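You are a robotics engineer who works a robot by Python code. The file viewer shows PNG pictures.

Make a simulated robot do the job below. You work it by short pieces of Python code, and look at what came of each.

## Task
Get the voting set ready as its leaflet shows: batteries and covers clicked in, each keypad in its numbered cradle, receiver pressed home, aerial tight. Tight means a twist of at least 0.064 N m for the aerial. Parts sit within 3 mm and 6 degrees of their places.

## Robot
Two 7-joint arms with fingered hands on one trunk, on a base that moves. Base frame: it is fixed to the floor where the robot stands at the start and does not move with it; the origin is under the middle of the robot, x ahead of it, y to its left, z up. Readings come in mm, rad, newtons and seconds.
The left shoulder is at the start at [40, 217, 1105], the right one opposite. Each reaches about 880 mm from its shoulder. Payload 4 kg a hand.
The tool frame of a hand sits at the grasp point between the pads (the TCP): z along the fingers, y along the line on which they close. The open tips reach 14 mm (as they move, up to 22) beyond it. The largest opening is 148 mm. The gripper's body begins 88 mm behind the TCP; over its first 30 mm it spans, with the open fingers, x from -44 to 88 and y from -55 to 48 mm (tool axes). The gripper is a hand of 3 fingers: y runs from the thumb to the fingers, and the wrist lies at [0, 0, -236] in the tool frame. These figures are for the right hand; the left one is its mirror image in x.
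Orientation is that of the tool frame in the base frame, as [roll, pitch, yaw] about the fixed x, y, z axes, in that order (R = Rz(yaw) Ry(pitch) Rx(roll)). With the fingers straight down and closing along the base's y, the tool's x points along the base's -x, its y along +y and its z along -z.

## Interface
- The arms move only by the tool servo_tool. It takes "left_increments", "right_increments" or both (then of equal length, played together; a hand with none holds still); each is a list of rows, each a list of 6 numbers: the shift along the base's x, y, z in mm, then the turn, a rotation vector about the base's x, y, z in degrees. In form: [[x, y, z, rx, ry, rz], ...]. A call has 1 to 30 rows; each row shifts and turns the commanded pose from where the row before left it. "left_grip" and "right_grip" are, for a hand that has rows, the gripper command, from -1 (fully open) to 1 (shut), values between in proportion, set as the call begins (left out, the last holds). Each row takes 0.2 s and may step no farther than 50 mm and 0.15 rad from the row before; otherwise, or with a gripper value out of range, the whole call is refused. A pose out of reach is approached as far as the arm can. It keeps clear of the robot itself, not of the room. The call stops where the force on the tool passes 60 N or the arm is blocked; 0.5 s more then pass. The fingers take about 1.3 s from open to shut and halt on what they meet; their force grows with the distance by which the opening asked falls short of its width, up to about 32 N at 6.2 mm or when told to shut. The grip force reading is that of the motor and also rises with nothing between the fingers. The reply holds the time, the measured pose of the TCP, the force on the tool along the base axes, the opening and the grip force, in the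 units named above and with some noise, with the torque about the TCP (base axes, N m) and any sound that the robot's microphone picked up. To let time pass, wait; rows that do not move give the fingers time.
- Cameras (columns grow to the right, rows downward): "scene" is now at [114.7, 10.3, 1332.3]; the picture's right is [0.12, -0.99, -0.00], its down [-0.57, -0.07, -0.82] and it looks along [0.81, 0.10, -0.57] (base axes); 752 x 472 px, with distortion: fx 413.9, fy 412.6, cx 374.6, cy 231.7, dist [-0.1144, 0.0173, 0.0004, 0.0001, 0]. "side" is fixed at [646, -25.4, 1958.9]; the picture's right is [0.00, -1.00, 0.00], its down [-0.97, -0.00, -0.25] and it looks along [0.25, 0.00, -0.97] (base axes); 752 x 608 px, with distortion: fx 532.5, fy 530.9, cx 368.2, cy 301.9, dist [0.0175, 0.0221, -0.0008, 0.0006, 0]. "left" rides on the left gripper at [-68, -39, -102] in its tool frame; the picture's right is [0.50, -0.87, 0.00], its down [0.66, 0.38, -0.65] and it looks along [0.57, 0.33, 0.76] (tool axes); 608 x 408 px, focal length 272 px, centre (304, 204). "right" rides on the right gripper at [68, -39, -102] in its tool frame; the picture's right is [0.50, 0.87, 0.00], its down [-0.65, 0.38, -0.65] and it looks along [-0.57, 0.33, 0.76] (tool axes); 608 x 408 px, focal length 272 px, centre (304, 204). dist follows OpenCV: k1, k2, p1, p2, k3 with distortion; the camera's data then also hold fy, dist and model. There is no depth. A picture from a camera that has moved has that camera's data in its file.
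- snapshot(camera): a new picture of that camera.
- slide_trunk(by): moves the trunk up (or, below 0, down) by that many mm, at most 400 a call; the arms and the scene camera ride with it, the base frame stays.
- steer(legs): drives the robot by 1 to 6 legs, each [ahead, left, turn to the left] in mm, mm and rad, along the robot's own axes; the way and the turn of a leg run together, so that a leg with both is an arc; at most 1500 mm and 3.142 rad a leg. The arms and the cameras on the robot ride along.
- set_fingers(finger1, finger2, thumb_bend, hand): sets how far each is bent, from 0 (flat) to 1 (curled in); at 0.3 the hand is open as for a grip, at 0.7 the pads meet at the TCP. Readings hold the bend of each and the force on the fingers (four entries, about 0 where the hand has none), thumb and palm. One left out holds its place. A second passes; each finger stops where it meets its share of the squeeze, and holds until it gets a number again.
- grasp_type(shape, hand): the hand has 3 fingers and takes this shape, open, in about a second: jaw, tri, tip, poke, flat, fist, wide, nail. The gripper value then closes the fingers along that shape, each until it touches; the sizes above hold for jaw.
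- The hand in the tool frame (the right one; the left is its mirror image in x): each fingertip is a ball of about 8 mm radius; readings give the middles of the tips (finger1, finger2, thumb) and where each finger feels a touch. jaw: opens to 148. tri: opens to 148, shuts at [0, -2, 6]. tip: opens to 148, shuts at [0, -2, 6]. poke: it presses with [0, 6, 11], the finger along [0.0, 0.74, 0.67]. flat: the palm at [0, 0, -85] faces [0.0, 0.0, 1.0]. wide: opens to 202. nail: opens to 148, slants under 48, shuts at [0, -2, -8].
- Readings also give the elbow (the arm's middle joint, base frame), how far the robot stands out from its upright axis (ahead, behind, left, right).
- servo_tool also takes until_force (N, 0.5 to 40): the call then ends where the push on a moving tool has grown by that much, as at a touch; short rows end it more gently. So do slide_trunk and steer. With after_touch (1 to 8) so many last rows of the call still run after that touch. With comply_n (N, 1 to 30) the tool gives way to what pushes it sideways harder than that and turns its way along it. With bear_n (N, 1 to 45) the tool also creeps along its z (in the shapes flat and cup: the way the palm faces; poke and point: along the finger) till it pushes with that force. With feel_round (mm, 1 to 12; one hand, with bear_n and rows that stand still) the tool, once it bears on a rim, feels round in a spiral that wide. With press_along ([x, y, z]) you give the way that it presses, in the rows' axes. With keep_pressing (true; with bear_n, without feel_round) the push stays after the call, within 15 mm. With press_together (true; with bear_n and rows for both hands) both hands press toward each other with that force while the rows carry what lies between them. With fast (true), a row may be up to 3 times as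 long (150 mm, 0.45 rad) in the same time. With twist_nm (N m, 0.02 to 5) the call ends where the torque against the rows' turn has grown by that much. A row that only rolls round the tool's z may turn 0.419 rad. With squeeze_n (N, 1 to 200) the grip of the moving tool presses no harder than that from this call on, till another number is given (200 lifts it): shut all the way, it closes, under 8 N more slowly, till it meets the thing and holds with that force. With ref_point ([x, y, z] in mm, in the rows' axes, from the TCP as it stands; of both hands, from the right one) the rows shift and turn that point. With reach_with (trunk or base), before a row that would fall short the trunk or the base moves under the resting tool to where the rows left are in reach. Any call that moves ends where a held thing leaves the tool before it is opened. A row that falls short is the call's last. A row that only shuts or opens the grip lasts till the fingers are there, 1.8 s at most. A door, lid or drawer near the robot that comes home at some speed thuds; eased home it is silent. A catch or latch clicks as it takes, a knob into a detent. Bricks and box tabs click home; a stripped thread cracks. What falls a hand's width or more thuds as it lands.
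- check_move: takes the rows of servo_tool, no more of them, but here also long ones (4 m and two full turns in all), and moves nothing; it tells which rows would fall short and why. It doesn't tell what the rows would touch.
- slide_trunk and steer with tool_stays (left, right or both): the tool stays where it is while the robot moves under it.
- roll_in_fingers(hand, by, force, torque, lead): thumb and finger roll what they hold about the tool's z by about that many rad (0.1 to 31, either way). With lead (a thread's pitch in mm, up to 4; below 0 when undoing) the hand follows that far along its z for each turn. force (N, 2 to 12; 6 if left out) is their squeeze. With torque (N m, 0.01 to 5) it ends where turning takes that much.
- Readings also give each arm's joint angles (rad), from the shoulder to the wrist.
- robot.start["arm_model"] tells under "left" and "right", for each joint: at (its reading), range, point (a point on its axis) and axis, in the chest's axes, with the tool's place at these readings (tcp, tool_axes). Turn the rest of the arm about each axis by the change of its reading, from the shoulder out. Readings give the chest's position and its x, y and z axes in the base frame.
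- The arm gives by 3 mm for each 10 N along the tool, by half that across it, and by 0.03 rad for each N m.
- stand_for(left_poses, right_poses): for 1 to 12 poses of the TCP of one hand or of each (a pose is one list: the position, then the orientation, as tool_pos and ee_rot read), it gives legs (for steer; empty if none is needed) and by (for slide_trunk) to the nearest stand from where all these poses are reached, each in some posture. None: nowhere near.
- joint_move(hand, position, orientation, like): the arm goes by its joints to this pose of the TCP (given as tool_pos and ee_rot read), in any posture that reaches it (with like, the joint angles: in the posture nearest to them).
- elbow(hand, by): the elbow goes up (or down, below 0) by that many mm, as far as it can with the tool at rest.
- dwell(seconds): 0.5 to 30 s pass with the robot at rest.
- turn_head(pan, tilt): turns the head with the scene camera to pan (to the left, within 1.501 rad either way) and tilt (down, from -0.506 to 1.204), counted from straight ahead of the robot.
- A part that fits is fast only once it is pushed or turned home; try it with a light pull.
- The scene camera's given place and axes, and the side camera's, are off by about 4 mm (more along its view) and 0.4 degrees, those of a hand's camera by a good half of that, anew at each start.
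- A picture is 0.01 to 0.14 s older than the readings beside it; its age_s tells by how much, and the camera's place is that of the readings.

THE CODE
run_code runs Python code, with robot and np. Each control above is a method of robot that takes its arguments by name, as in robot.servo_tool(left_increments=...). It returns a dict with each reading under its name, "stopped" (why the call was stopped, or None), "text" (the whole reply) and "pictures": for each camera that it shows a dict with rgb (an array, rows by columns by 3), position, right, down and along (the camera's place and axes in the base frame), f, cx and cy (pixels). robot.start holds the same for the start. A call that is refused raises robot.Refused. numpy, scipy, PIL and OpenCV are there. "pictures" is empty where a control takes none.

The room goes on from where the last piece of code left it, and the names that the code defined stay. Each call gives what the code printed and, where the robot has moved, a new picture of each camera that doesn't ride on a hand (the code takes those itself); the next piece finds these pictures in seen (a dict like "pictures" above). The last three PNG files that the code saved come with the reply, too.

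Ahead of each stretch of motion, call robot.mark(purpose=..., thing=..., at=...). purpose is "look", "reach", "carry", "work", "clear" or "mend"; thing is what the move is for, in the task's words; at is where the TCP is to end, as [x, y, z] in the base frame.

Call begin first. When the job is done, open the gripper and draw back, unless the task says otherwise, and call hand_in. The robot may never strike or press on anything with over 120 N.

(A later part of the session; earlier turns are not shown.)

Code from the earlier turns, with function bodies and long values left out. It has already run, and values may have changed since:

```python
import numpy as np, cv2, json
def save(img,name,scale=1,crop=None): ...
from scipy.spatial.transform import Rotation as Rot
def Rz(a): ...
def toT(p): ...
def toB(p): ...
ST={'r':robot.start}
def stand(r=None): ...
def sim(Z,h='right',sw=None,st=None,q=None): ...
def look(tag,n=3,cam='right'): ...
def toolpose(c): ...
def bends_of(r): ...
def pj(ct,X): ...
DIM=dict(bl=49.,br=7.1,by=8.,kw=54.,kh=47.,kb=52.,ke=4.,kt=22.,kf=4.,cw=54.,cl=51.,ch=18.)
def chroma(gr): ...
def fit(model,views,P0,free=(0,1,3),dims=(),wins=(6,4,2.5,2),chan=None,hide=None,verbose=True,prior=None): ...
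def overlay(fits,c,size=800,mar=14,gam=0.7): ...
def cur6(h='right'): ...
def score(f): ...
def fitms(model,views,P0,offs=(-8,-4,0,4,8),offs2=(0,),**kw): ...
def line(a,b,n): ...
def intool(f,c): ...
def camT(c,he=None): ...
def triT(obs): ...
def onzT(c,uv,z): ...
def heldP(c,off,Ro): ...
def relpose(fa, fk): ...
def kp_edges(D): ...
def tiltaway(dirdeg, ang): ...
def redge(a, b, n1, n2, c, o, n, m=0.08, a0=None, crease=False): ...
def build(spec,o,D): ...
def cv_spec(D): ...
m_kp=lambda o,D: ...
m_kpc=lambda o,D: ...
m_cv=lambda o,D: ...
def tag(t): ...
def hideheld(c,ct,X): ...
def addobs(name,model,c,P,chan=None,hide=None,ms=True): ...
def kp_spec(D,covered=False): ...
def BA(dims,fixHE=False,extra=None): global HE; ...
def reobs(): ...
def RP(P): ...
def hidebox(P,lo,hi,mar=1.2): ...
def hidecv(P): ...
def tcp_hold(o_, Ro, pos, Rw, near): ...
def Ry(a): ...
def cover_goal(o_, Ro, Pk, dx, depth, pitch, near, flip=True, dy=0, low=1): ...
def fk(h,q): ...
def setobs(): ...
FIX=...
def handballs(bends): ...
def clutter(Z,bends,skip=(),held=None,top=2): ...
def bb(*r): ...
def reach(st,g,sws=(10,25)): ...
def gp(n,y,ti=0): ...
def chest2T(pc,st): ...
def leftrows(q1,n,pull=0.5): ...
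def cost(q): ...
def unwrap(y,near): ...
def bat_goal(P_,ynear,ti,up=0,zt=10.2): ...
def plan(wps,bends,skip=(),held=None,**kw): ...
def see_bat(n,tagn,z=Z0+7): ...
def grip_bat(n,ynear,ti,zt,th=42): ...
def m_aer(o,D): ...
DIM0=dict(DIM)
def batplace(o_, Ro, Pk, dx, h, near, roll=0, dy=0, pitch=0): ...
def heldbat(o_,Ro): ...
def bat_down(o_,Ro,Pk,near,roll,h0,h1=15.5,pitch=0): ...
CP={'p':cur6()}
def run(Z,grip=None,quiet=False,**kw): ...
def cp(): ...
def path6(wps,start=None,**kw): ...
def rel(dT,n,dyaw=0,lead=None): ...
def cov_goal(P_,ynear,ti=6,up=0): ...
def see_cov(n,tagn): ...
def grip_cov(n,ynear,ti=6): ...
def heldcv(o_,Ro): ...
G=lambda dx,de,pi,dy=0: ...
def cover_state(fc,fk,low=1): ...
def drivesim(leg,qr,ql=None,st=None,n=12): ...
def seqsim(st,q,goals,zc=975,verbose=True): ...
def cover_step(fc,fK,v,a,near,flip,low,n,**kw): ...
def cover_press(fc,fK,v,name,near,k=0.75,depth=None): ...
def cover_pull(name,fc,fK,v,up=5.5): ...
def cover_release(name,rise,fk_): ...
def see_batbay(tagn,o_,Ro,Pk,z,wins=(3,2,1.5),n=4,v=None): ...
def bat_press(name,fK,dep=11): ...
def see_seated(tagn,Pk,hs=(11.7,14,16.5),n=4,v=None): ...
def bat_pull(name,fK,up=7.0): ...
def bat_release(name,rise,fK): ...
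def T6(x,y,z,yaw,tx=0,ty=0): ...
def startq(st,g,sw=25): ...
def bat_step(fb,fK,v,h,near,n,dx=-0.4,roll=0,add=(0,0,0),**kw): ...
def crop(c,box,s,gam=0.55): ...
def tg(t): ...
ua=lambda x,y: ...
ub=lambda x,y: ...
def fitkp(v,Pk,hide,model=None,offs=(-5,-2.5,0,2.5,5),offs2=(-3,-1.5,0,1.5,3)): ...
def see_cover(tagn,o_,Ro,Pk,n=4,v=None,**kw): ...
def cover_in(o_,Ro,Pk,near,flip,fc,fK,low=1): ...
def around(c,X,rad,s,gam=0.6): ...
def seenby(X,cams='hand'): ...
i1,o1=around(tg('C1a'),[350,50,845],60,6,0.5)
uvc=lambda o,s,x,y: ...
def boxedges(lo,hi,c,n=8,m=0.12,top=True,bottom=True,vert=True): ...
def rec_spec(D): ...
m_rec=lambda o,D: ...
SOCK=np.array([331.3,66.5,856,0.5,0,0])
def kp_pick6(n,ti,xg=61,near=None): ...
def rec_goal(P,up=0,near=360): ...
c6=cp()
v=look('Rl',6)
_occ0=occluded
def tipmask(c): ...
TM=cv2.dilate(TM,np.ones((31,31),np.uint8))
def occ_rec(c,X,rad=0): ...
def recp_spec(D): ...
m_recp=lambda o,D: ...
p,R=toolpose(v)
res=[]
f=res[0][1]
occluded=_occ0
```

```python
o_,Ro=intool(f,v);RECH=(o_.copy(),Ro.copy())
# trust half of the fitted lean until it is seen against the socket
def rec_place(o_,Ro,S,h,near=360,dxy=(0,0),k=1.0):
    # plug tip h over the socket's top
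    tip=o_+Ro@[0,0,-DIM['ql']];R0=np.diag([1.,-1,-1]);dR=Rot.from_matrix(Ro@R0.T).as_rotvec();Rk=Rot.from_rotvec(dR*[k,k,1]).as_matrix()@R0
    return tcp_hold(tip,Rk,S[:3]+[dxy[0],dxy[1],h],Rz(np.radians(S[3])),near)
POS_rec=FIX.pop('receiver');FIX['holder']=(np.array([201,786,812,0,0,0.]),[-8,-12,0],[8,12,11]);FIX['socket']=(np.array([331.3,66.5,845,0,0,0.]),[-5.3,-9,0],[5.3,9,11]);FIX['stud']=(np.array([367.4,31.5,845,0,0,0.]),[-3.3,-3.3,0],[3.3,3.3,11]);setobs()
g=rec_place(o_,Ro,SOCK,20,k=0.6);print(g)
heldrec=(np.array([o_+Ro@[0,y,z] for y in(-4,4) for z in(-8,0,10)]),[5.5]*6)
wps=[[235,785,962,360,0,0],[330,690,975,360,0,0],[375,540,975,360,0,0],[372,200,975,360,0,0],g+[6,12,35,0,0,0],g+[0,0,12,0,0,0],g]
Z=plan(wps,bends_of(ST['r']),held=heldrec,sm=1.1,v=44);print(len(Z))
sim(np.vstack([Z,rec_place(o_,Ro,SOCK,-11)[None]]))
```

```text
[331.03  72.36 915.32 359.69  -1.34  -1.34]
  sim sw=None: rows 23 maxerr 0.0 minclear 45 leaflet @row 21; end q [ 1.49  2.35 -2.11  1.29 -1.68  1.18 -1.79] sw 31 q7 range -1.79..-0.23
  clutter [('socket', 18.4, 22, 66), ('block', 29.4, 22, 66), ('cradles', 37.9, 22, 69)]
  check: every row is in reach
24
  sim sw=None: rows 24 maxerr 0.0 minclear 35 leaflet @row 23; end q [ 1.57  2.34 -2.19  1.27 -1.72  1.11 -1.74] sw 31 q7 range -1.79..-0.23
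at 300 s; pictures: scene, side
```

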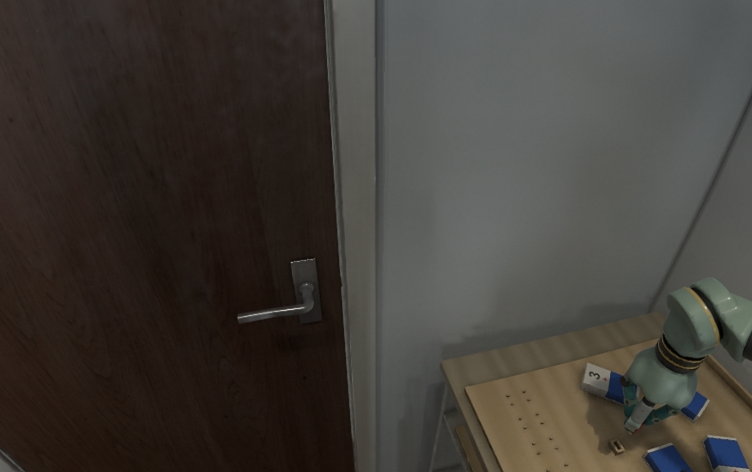

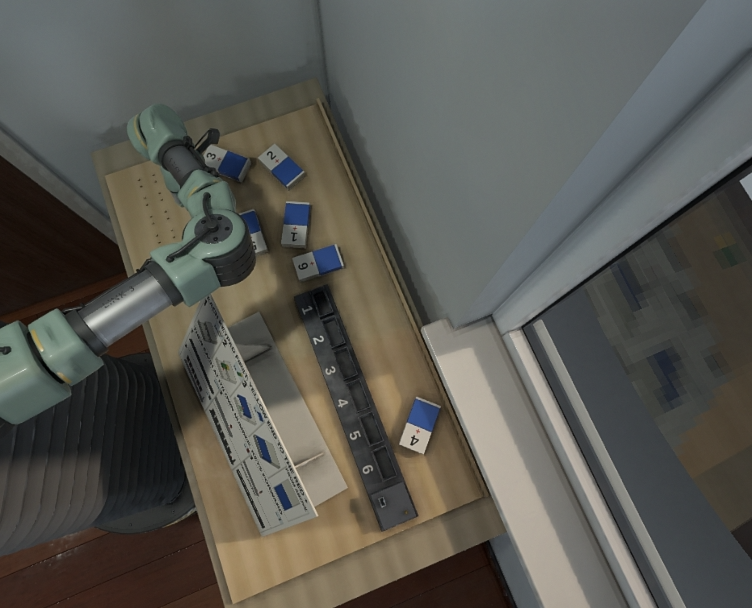

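```python
Z=path6(wps[:4]+[g+[3,6,36,0,0,0]],sm=1.1,v=44);run(Z);print(ST['r']['right_joint angles'],toT(ST['r']['right_elbow']),stand())
v=look('Sa',5);save(v['rgb'],'b.png',1.5)
im,osa=around(v,SOCK[:3],30,12,0.6);save(im,'a.png');print(osa)
sim(np.vstack([path6([g]),rec_place(o_,Ro,SOCK,-11)[None]]))
```

```text
t 305.7 stop None | [334.69  77.65 952.01 359.82  -1.2   -1.22] | F [-0.18 -0.47  0.3 ] M [-0.02  0.01  0.04] w 8.4 gf 21.5
   ff [20.8, 20.1, 0.0, 0.0, 15.4, 0.1] tips [[10.3, 6.1, 5.4], [-10.3, 5.6, 4.8], [-0.1, -6.9, 4.3]] | q7 -1.80 sw 29 clear (49, 'leaflet')
   >> ['right_touch: [[4.7, 6.2, 4.9], [-4.7, 6.1, 5.2], [0.5, -1.5, 4.8]]']
   miss [ 0.67 -0.71  0.69  0.13  0.14  0.11] | tcp reading miss [ 1.16 -0.17  1.28]
[1.412, 2.372, -1.986, 1.344, -1.695, 1.264, -1.801] [  77.91   85.92 1309.7 ] (np.float64(-314.3472846513351), np.float64(440.67318162033484), np.float64(69.85806308503889), np.float64(1282.9))
(280, 91)
  sim sw=None: rows 5 maxerr 0.0 minclear 34 leaflet @row 4; end q [ 1.58  2.35 -2.17  1.29 -1.76  1.14 -1.74] sw 29 q7 range -1.78..-1.74
at 306 s; pictures: scene, side, b.png, a.png
```

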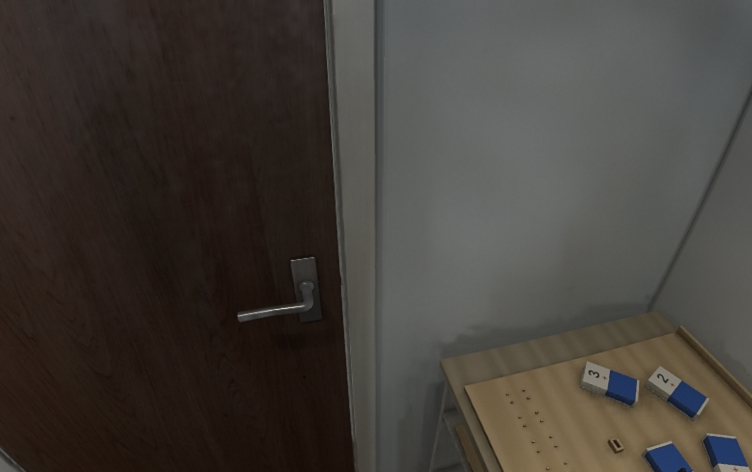

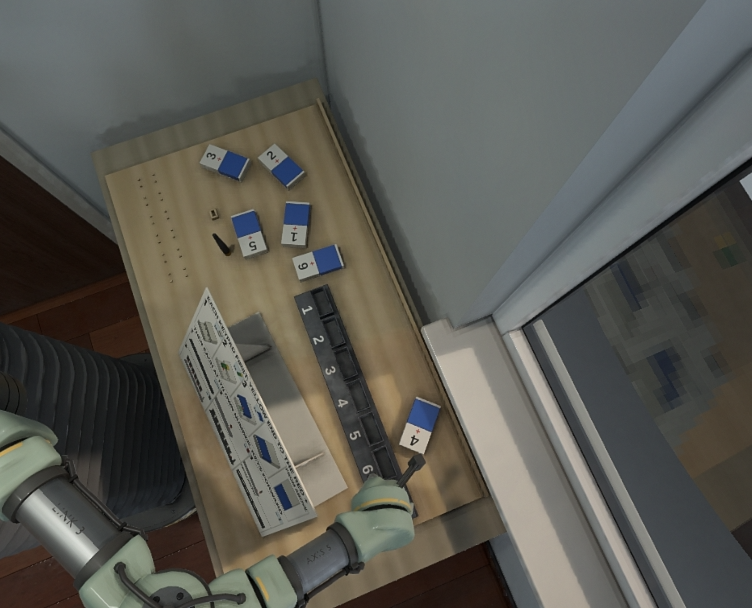

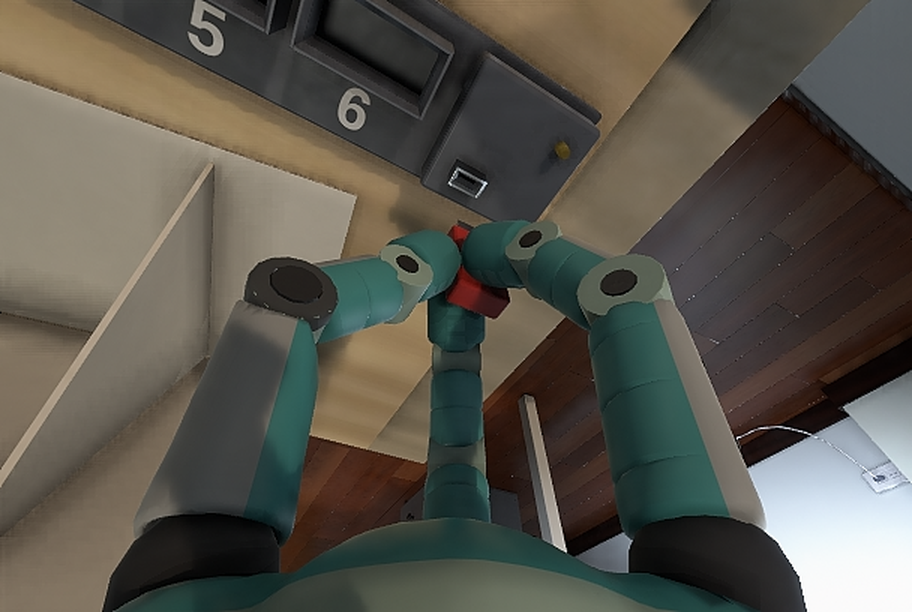

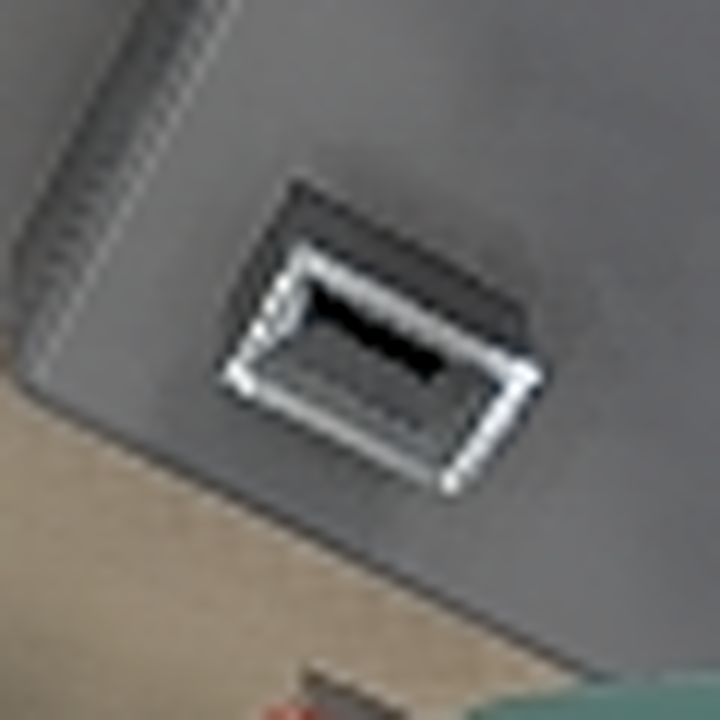

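```python
def fitrec(v,o_,Ro):
    global occluded
    occluded=occ_rec;res=[]
    try:
        for dy in(-1.5,0,1.5):
            for dz in(-2,0,2):
                f=fit(m_recp,[v],heldP(v,o_+[0,dy,dz],Ro),free=(0,1,2,3,4,5),wins=(2.5,2,1.5),verbose=False,chan=chroma);res.append((score(f),f))
        res.sort(key=lambda t:-t[0]);f=res[0][1];o1_,R1_=intool(f,v);im=overlay(f,v,700,6)
    finally:occluded=_occ0
    print('  receiver in tool',o1_,'tip',o1_+R1_@[0,0,-DIM['ql']],'world lean',f['P'][3:],'scores',[round(s) for s,_ in res[:4]]);return f,im
fr,im=fitrec(v,o_+[0,1,0],Ro);save(im,'a.png')
cs=[(297,243),(545,372),(452,497),(222,378)];ca=[(103,389),(236,452),(207,489),(86,429)]
for a,b in zip(cs,ca):print(triT([(v,uvc(osa,12,*a)),(tg('C1a'),uvc(o1,6,*b))]))
for z in(854,856):
    X=np.array([onzT(v,uvc(osa,12,*a),z) for a in cs]);print(z,X.mean(0),X[:,:2].round(1).tolist())
for z in(843,845):print(z,[onzT(v,uvc(osa,12,*a),z) for a in[(295,178),(528,305)]])
save(crop(v,(180,0,420,160),5,0.55),'b.png')
```

```text
receiver in tool [-0.4   6.83 28.02] tip [-0.87  6.53 40.01] world lean [0.35 0.23 1.03] scores [70, 70, 70, 70]
(array([336.83,  75.45, 856.36]), [0.4, 0.4])
(array([337.3 ,  57.53, 856.2 ]), [0.6, 0.6])
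(array([326.94,  58.11, 855.96]), [0.6, 0.6])
(array([326.6 ,  75.09, 855.78]), [0.3, 0.3])
854 [331.05  65.51 854.  ] [[335.9, 74.6], [336.4, 56.2], [326.0, 56.9], [325.8, 74.4]]
856 [331.75  66.05 856.  ] [[336.6, 75.0], [337.1, 56.8], [326.8, 57.5], [326.6, 74.8]]
843 [array([336.06,  74.4 , 843.  ]), array([336.26,  56.32, 843.  ])]
845 [array([336.68,  74.82, 845.  ]), array([336.88,  56.91, 845.  ])]
at 306 s; pictures: a.png, b.png
```

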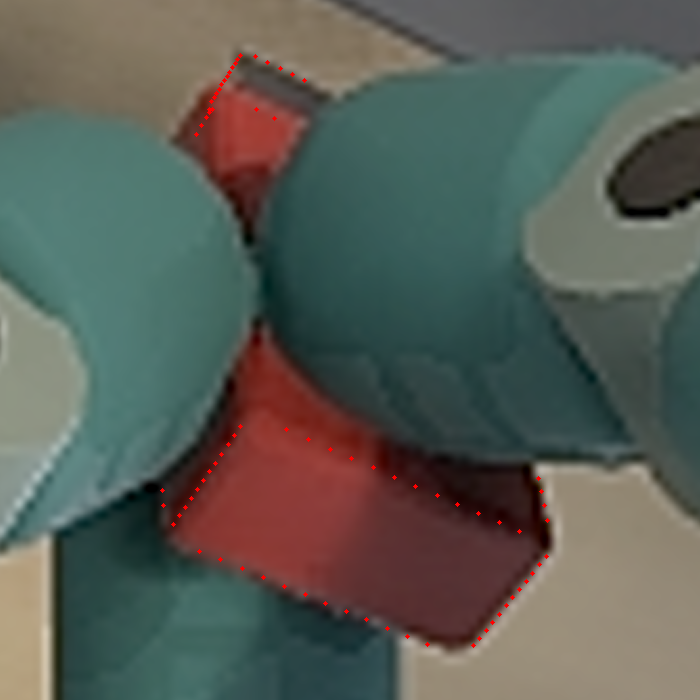

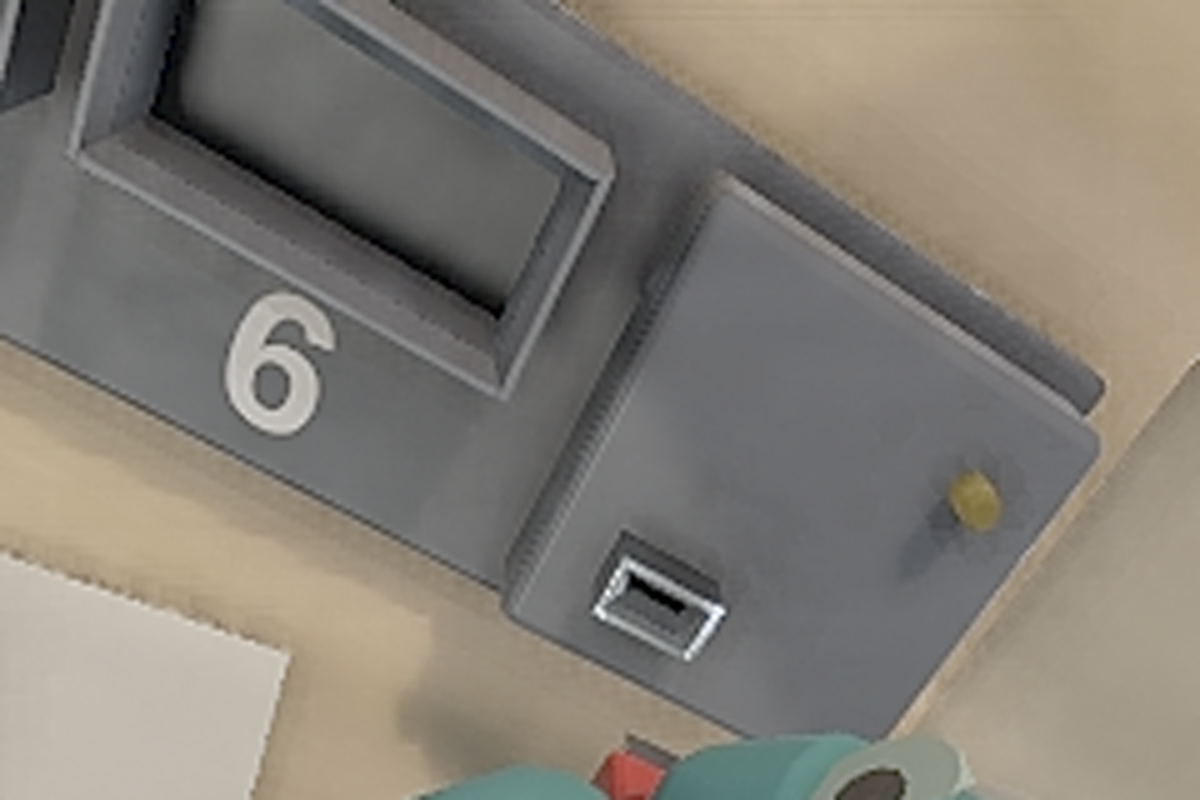

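```python
U5=lambda x,y:uvc((180,0),5,x,y)
print('block',[onzT(v,U5(*a),845).round(1) for a in[(503,607),(722,180),(1103,438)]])
print('cr6',[onzT(v,U5(*a),848.5).round(1) for a in[(68,153),(505,402),(613,175)]],'chamfer',[onzT(v,U5(*a),845).round(1) for a in[(497,360),(562,172)]],'floor',[onzT(v,U5(*a),823).round(1) for a in[(150,112),(502,320)]])
print('stud',onzT(v,U5(980,510),855),onzT(v,U5(970,490),845),triT([(v,U5(980,511)),(tg('C1a'),uvc(o1,6,522,418))]))
new=dict(sx=5.1,sy=8.85,sh=11.0,bx0=-15.,bx1=50.,by0=-49.,by1=19.,bc=1.5,gx=29.,gy=64.5,gz=-7.5,gw=16.,gl=31.)
DIM.update(new);DIM0.update(new)
def bar_spec(D):
    s0,s1=[-D['sx'],-D['sy'],-D['sh']],[D['sx'],D['sy'],0];b0,b1=[D['bx0'],D['by0'],-33],[D['bx1'],D['by1'],-D['sh']]
    c0,c1=[D['gx']-D['gw'],D['gy']-D['gl'],-33],[D['gx']+D['gw'],D['gy']+D['gl'],D['gz']]
    L=[e+('crease',) if e[3][2]>0 else e for e in boxedges(s0,s1,0.05,6,0.15,vert=False)]
    L+=boxedges(b0,b1,D['bc'],16,0.1,bottom=False,vert=False)+boxedges(c0,c1,0.05,14,0.08,bottom=False,vert=False)
    return L,[(s0,s1),(b0,b1),(c0,c1)]
m_bar=lambda o,D:build(bar_spec,o,D)
SOCK=np.array([331.75,66.1,856,0.3,0,0])
f=fit(m_bar,[v],SOCK,free=(0,1,3),dims=('bx0','bx1','by0','gx','gy'),wins=(6,4,2.5,1.5))
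save(overlay(f,v,1000,6,0.55),'a.png')
```

```text
block [array([316.2,  85.4, 845. ]), array([384. ,  86.6, 845. ]), array([384.2,  18.1, 845. ])]
cr6 [array([345.1, 162.5, 848.5]), array([345.5,  99.6, 848.5]), array([377.7, 100. , 848.5])] chamfer [array([349.1, 102.9, 845. ]), array([374.2, 105.7, 845. ])] floor [array([348.8, 159. , 823. ]), array([349.2, 103.1, 823. ])]
stud [368.18  31.85 855.  ] [368.15  30.85 845.  ] (array([368.22,  32.32, 855.5 ]), [0.3, 0.3])
fit [331.68  66.05 856.     0.56   0.     0.  ] {'bx0': -17.45, 'bx1': 51.21, 'by0': -50.24, 'gx': 29.88, 'gy': 64.39} n 97 med 0.08 in 0.99
at 306 s; pictures: a.png
```

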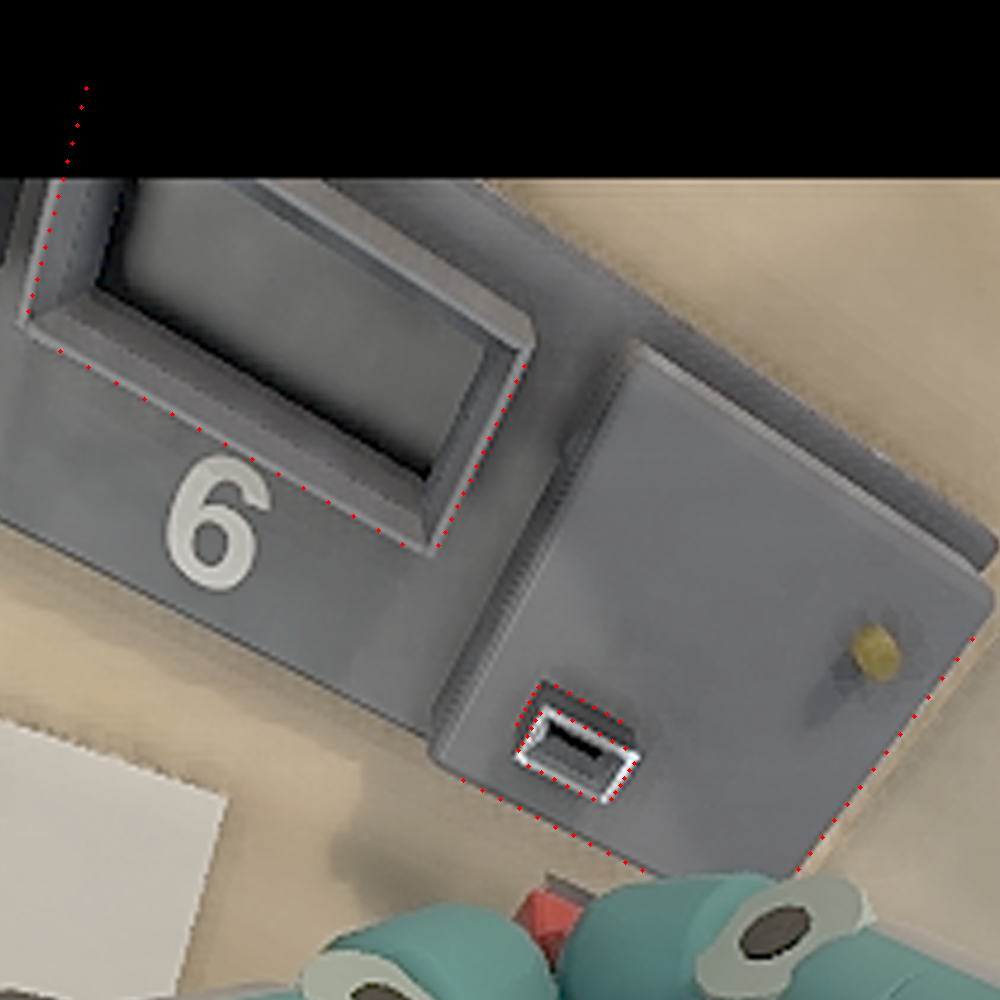

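```python
DIM.update({k:f['D'][k] for k in('bx0','by0','gx','gy')});DIM['bx1']=52.5;DIM0.update({k:DIM[k] for k in('bx0','bx1','by0','gx','gy')})
SOCK=f['P'].copy();o_,Ro=intool(fr,v)
g=rec_place(o_,Ro,SOCK,8,k=0.8);print(g)
run(path6([g],v=14,sm=0.7))
def see_sock(tagn,o_,Ro):
    v=look(tagn,6);fr,im=fitrec(v,o_,Ro);o1_,R1_=intool(fr,v)
    hb=hidebox(fr['P'],[-5,-10,-12],[5,10,34],0.6)
    fs=fitms(m_bar,[v],SOCK,offs=(-2,0,2),offs2=(-2,0,2),free=(0,1,2,3),hide=hb,wins=(3,2,1.5));fz=fit(m_bar,[v],np.r_[fs['P'][:2],856.3,fs['P'][3:]],free=(0,1,3),hide=hb,wins=(2,1.5),verbose=False)
    tip=fr['P'][:3]+RP(fr['P'])@[0,0,-DIM['ql']];print('  plug tip - socket',tip-fs['P'][:3],'| z held',tip-fz['P'][:3],'yaw',fr['P'][3]-fs['P'][3])
    save(overlay(fs,v,900,6,0.55),'a.png');save(crop(v,(264,110,354,220),9,0.55),'b.png');return v,fr,fs,tip
v,fr,fs,tip=see_sock('Sb',o_,Ro)
```

```text
[331.29  73.37 903.88 360.02  -1.13  -1.81]
t 307.2 stop None | [332.73  71.98 904.7  360.19  -1.25  -1.54] | F [-0.9  1.  -0.5] M [-0.03  0.04  0.02] w 8.4 gf 22.2
   ff [20.7, 20.2, 0.0, 0.0, 15.1, 0.1] tips [[9.0, 6.3, 4.6], [-10.3, 5.6, 4.8], [-0.1, -6.9, 4.3]] | q7 -1.81 sw 28 clear (47, 'leaflet')
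   >> ['right_touch: [[5.2, 6.0, 5.4], [-5.4, 6.1, 5.2], [0.1, -2.5, 4.5]]']
   miss [ 1.44 -1.39  0.83  0.17 -0.12  0.28] | tcp reading miss [ 1.79 -0.79  0.02]
  receiver in tool [ 0.56  6.18 27.54] tip [ 0.34  5.72 39.53] world lean [ 0.79  0.97 -0.5 ] scores [64, 63, 63, 63]
fit [331.94  65.47 856.65   0.46   0.     0.  ] {} n 67 med 0.13 in 0.97
  plug tip - socket [ 2.21 -0.07  8.67] | z held [ 2.34 -0.01  9.03] yaw 0.32886416382478284
at 307 s; pictures: scene, side, a.png, b.png
```

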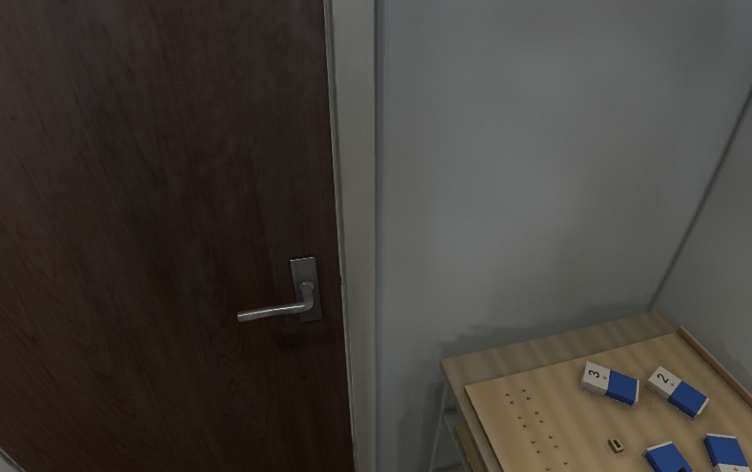

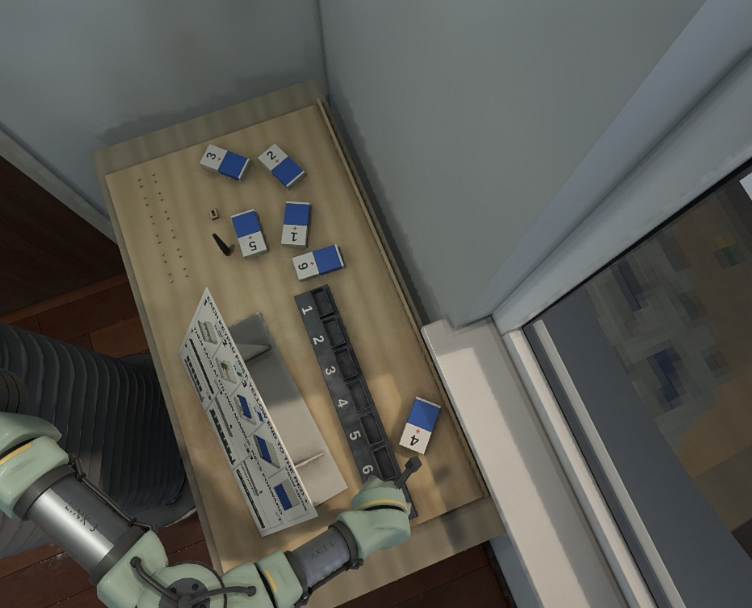

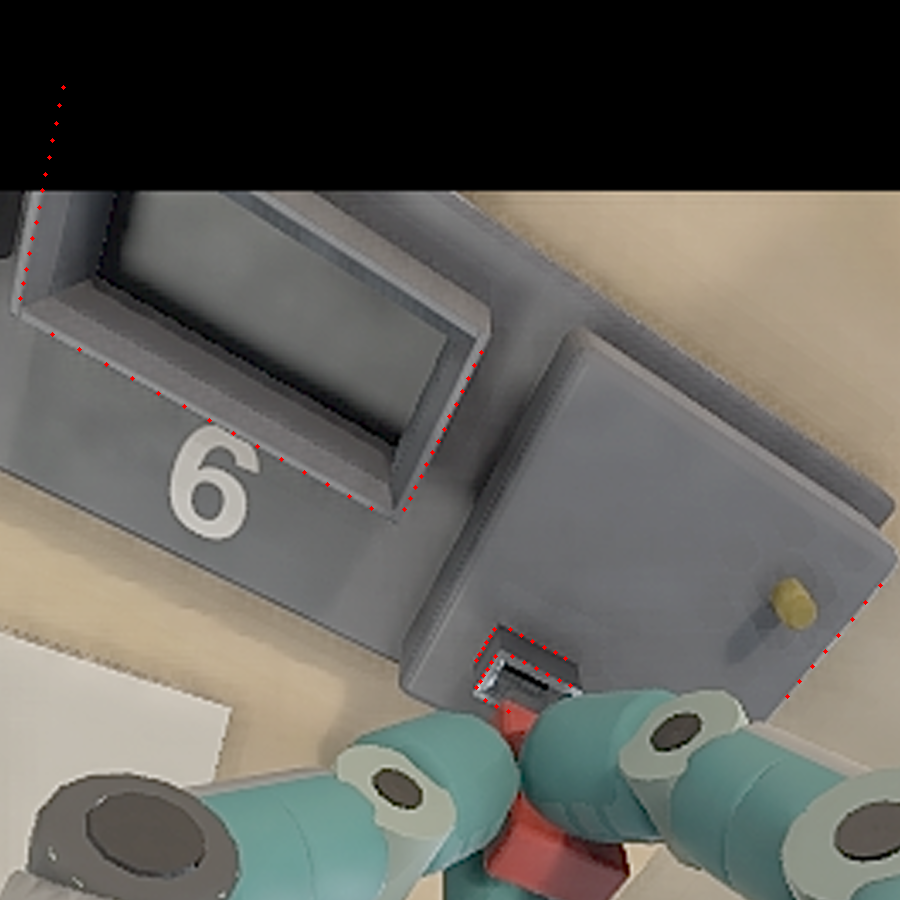

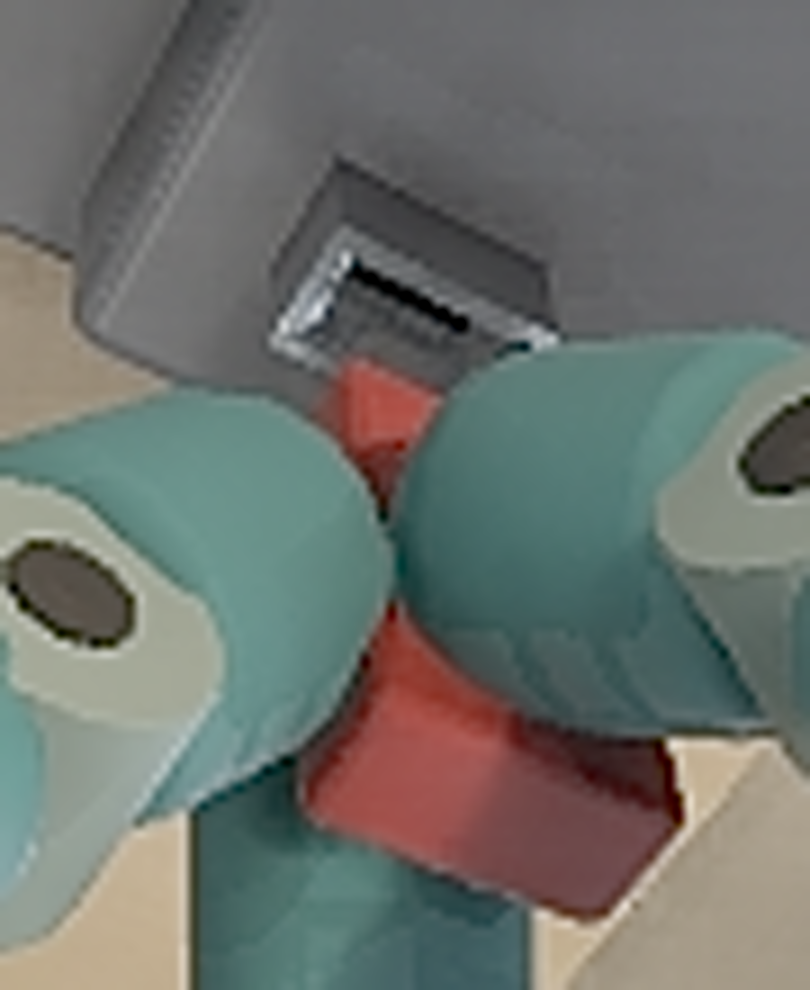

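```python
TIPT=np.array([-0.5,6.3,39.8])
c6=cur6();CP['p']=c6.copy();g=c6+[-0.9,0.1,-6.5,0,0,0]
run(line(c6,g,3),until_force=3)
v,fr,fs,tip=see_sock('Sc',o_,Ro)
p,R=toolpose(v);print('with the earlier in-hand fit',p+R@TIPT-fs['P'][:3])
```

```text
t 308.2 stop None | [330.88  72.59 896.45 360.2   -1.31  -1.54] | F [ 0.48  0.67 -1.  ] M [-0.01 -0.01 -0.01] w 8.4 gf 22.0
   ff [21.0, 20.5, 0.0, 0.0, 14.8, 0.0] tips [[10.5, 5.5, 5.3], [-10.3, 5.6, 4.8], [-0.1, -6.9, 4.3]] | q7 -1.80 sw 28 clear (44, 'leaflet')
   >> ['right_touch: [[5.2, 6.0, 4.9], [-4.8, 6.3, 4.9], [0.2, -2.4, 4.9]]']
   miss [-0.95  0.51 -1.76  0.02 -0.06  0.  ] | tcp reading miss [-1.    1.06 -0.5 ]
  receiver in tool [ 0.13  6.26 27.36] tip [-0.31  5.86 39.35] world lean [0.54 0.58 0.59] scores [71, 70, 69, 69]
fit [331.36  67.1  854.93   0.46   0.     0.  ] {} n 58 med 0.12 in 0.97
  plug tip - socket [ 0.28 -1.27  2.32] | z held [-0.22 -1.34  0.95] yaw 0.07852985589556255
with the earlier in-hand fit [ 0.1  -1.72  1.87]
at 308 s; pictures: scene, side, a.png, b.png
```

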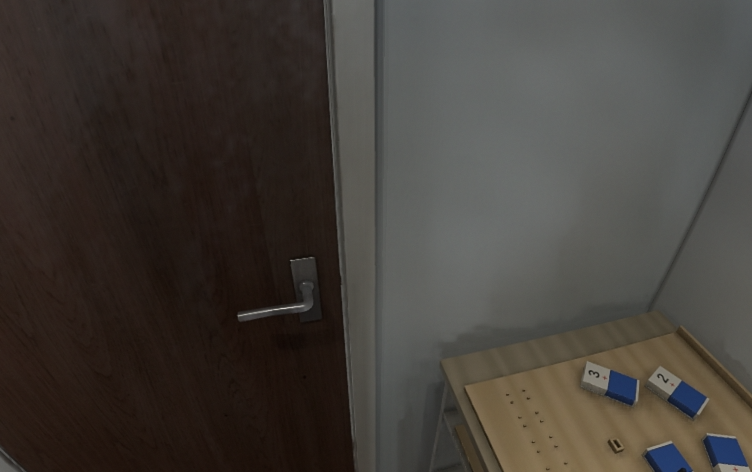

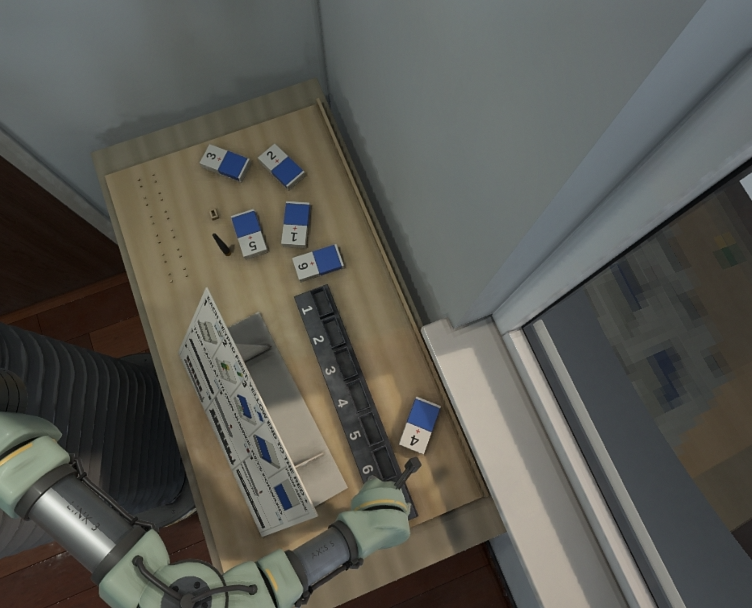

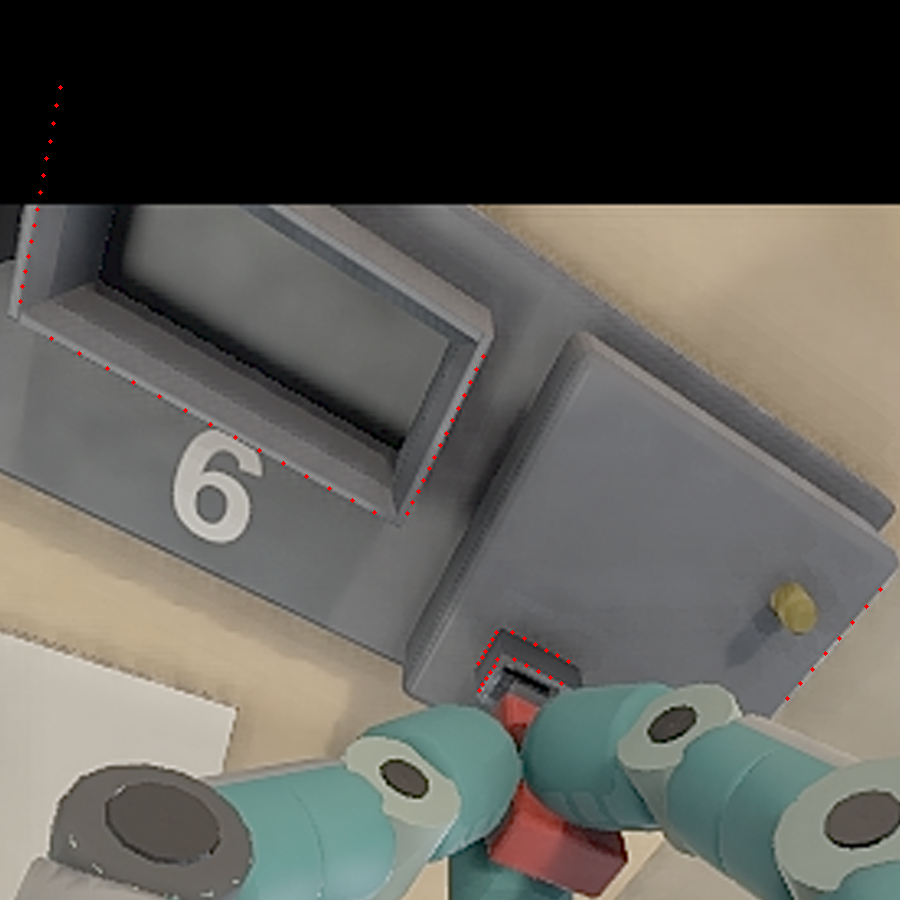

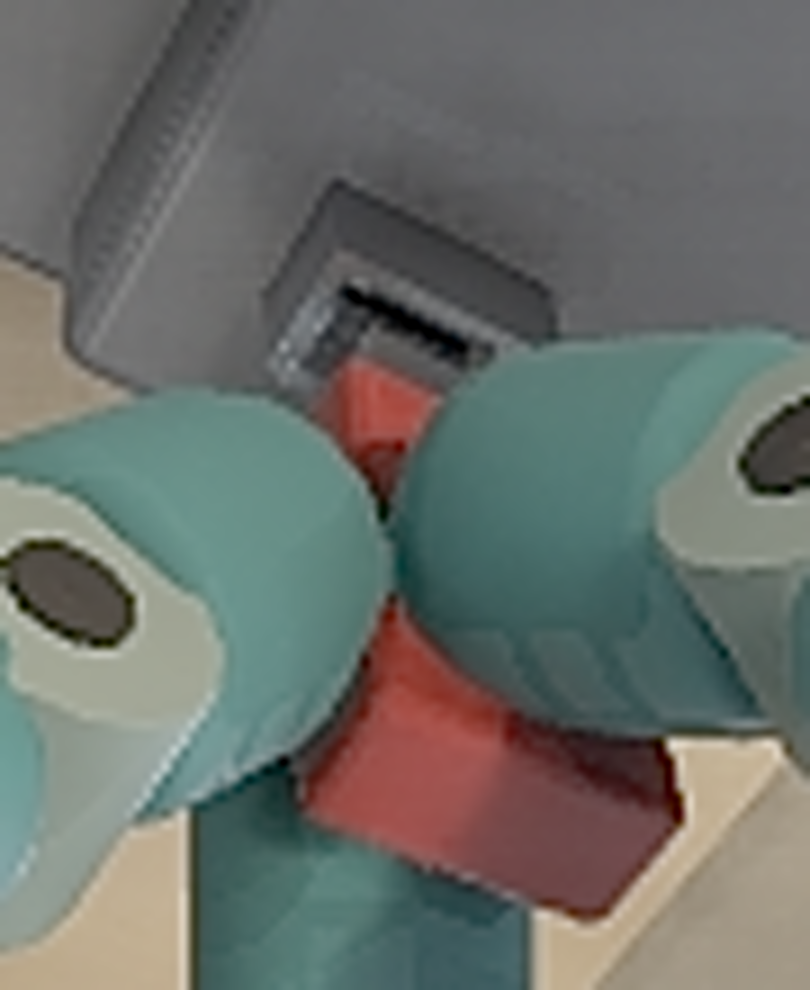

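```python
c6=cur6();CP['p']=c6.copy();zs=c6[2];m=c6+[-0.1,1.3,-0.8,0,0,0];g=m+[0,0,-9,0,0,0]
robot.mark(purpose='work',thing='receiver',at=toB(c6[:3]-[0,0,13]).tolist())
r=run(np.vstack([c6[None],line(m,g,6)]),until_force=4)
v,fr,fs,tip=see_sock('Sd',o_,Ro)
```

```text
t 310.3 stop stopped in row 7 (right hand): the force on the tool changed by as much as was asked; the commanded pose now lies on the row's line, as far along as the tool got | [331.41  73.39 890.5  360.16  -1.24  -1.53] | F [ 0.5   0.45 -0.1 ] M [-0.01  0.    0.04] w 7.0 gf 22.1
   ff [22.1, 21.0, 0.0, 0.0, 14.7, 0.0] tips [[10.5, 5.5, 5.3], [-10.3, 5.6, 4.8], [-0.1, -6.7, 4.7]] | q7 -1.80 sw 28 clear (43, 'leaflet')
   >> ['right_touch: [[5.5, 6.2, 5.4], [-4.7, 6.2, 4.4], [-0.2, -1.6, 4.1]]', "stopped in row 7 (right hand): the force on the tool changed by as much as was asked; the commanded pose now lies on the row's line, as far along as the tool got"]
   miss [ 0.63 -0.5   3.86 -0.05  0.06  0.  ] | tcp reading miss [0.23 0.25 4.15]
  receiver in tool [ 0.93  6.56 27.28] tip [ 0.74  6.32 39.28] world lean [ 0.17 -0.08 -0.61] scores [65, 65, 65, 65]
fit [332.4   66.11 855.49   0.4    0.     0.  ] {} n 48 med 0.2 in 0.94
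  plug tip - socket [ 0.82  0.11 -4.08] | z held [ 0.44  0.18 -4.89] yaw -0.2298661882588573
at 310 s; pictures: scene, side, a.png, b.png
```

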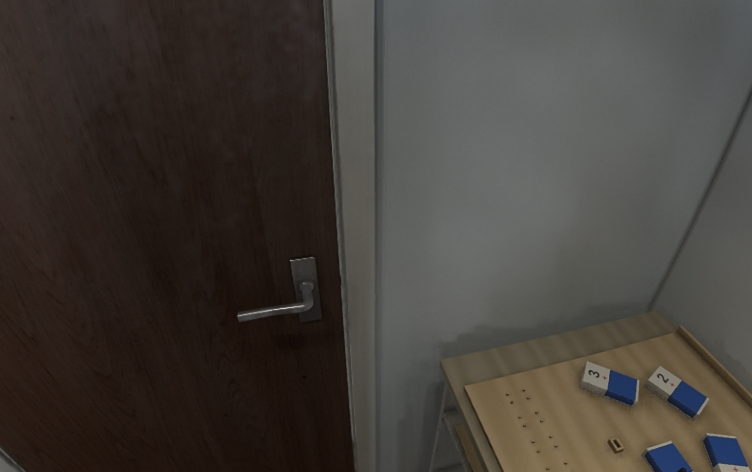

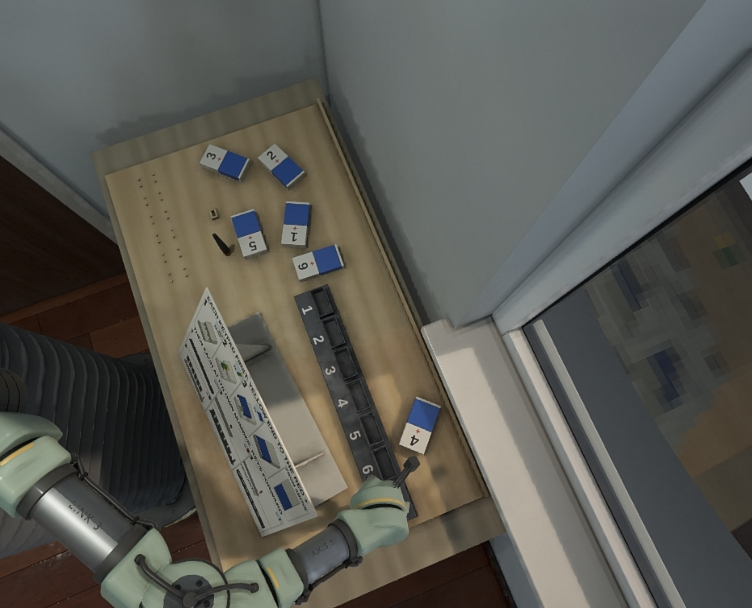

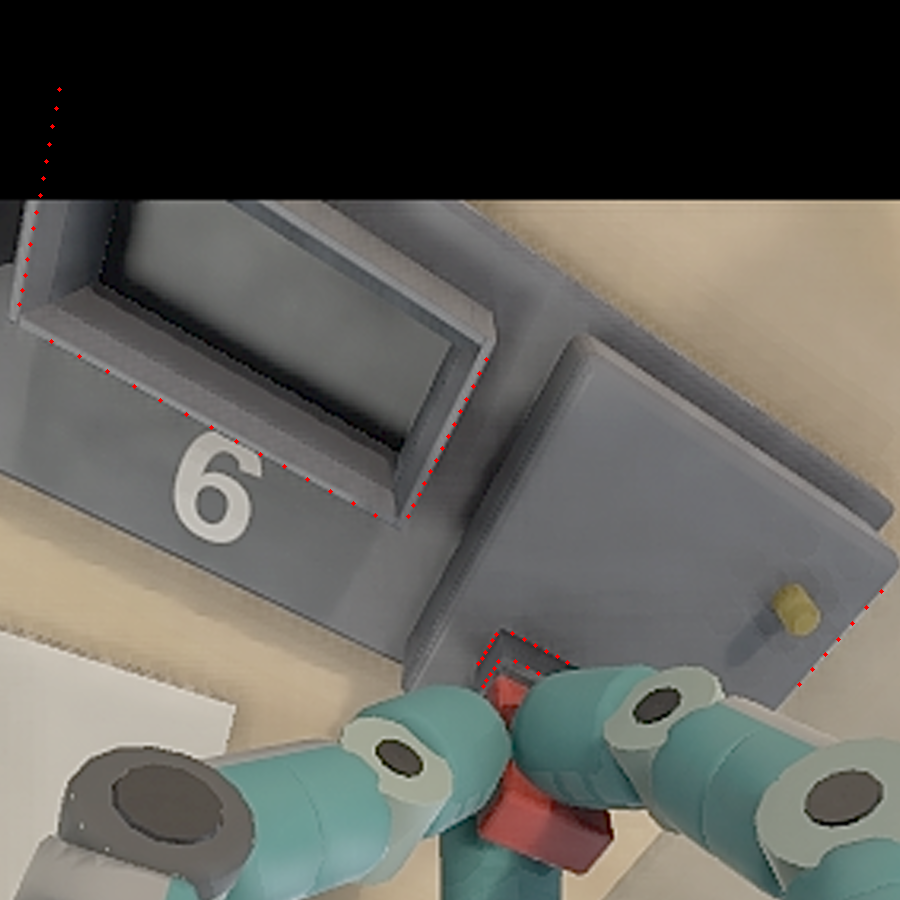

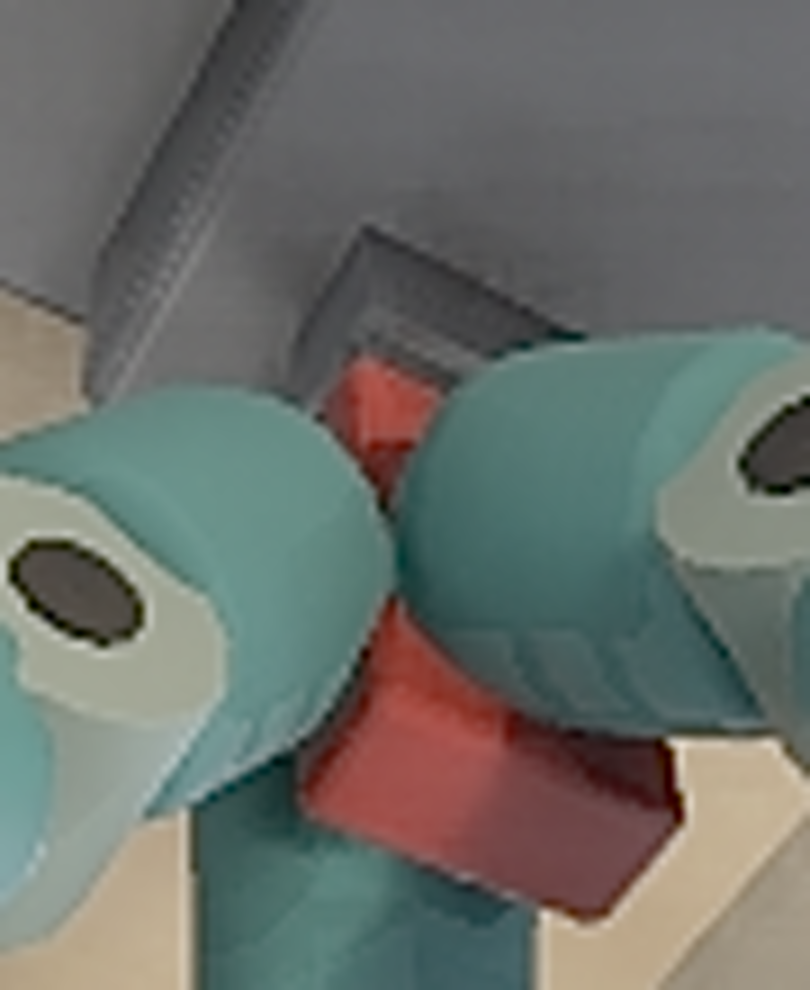

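```python
CP['p']=cur6()
r=run(rel([0,0,-14],10),until_force=22)
v,fr,fs,tip=see_sock('Se',o_,Ro)
```

```text
t 312.7 stop None | [330.4   74.99 884.17 360.26  -1.39  -1.93] | F [ 1.29  1.64 13.4 ] M [-0.08 -0.    0.02] w 8.7 gf 21.9
   ff [24.8, 23.0, 0.0, 0.0, 16.0, 0.0] tips [[10.3, 5.9, 3.8], [-8.5, 5.9, 4.3], [-0.3, -7.2, 4.0]] | q7 -1.79 sw 28 clear (36, 'leaflet')
   >> ['right_touch: [[4.9, 5.7, 5.3], [-5.4, 5.5, 4.4], [0.1, -1.8, 3.7]]', 'heard: snap']
   miss [-1.01  1.6   7.67  0.1  -0.15 -0.39] | tcp reading miss [-1.34  1.66  7.1 ]
  receiver in tool [ 0.88  6.9  25.66] tip [ 0.49  6.92 37.65] world lean [ 0.4  -1.51 -0.04] scores [64, 64, 64, 63]
fit [331.66  68.53 856.55   0.56   0.     0.  ] {} n 41 med 0.11 in 0.80
  plug tip - socket [ 0.52 -1.37 -9.81] | z held [ 0.65 -1.39 -9.56] yaw -0.15854582639790232
at 313 s; pictures: scene, side, a.png, b.png
```

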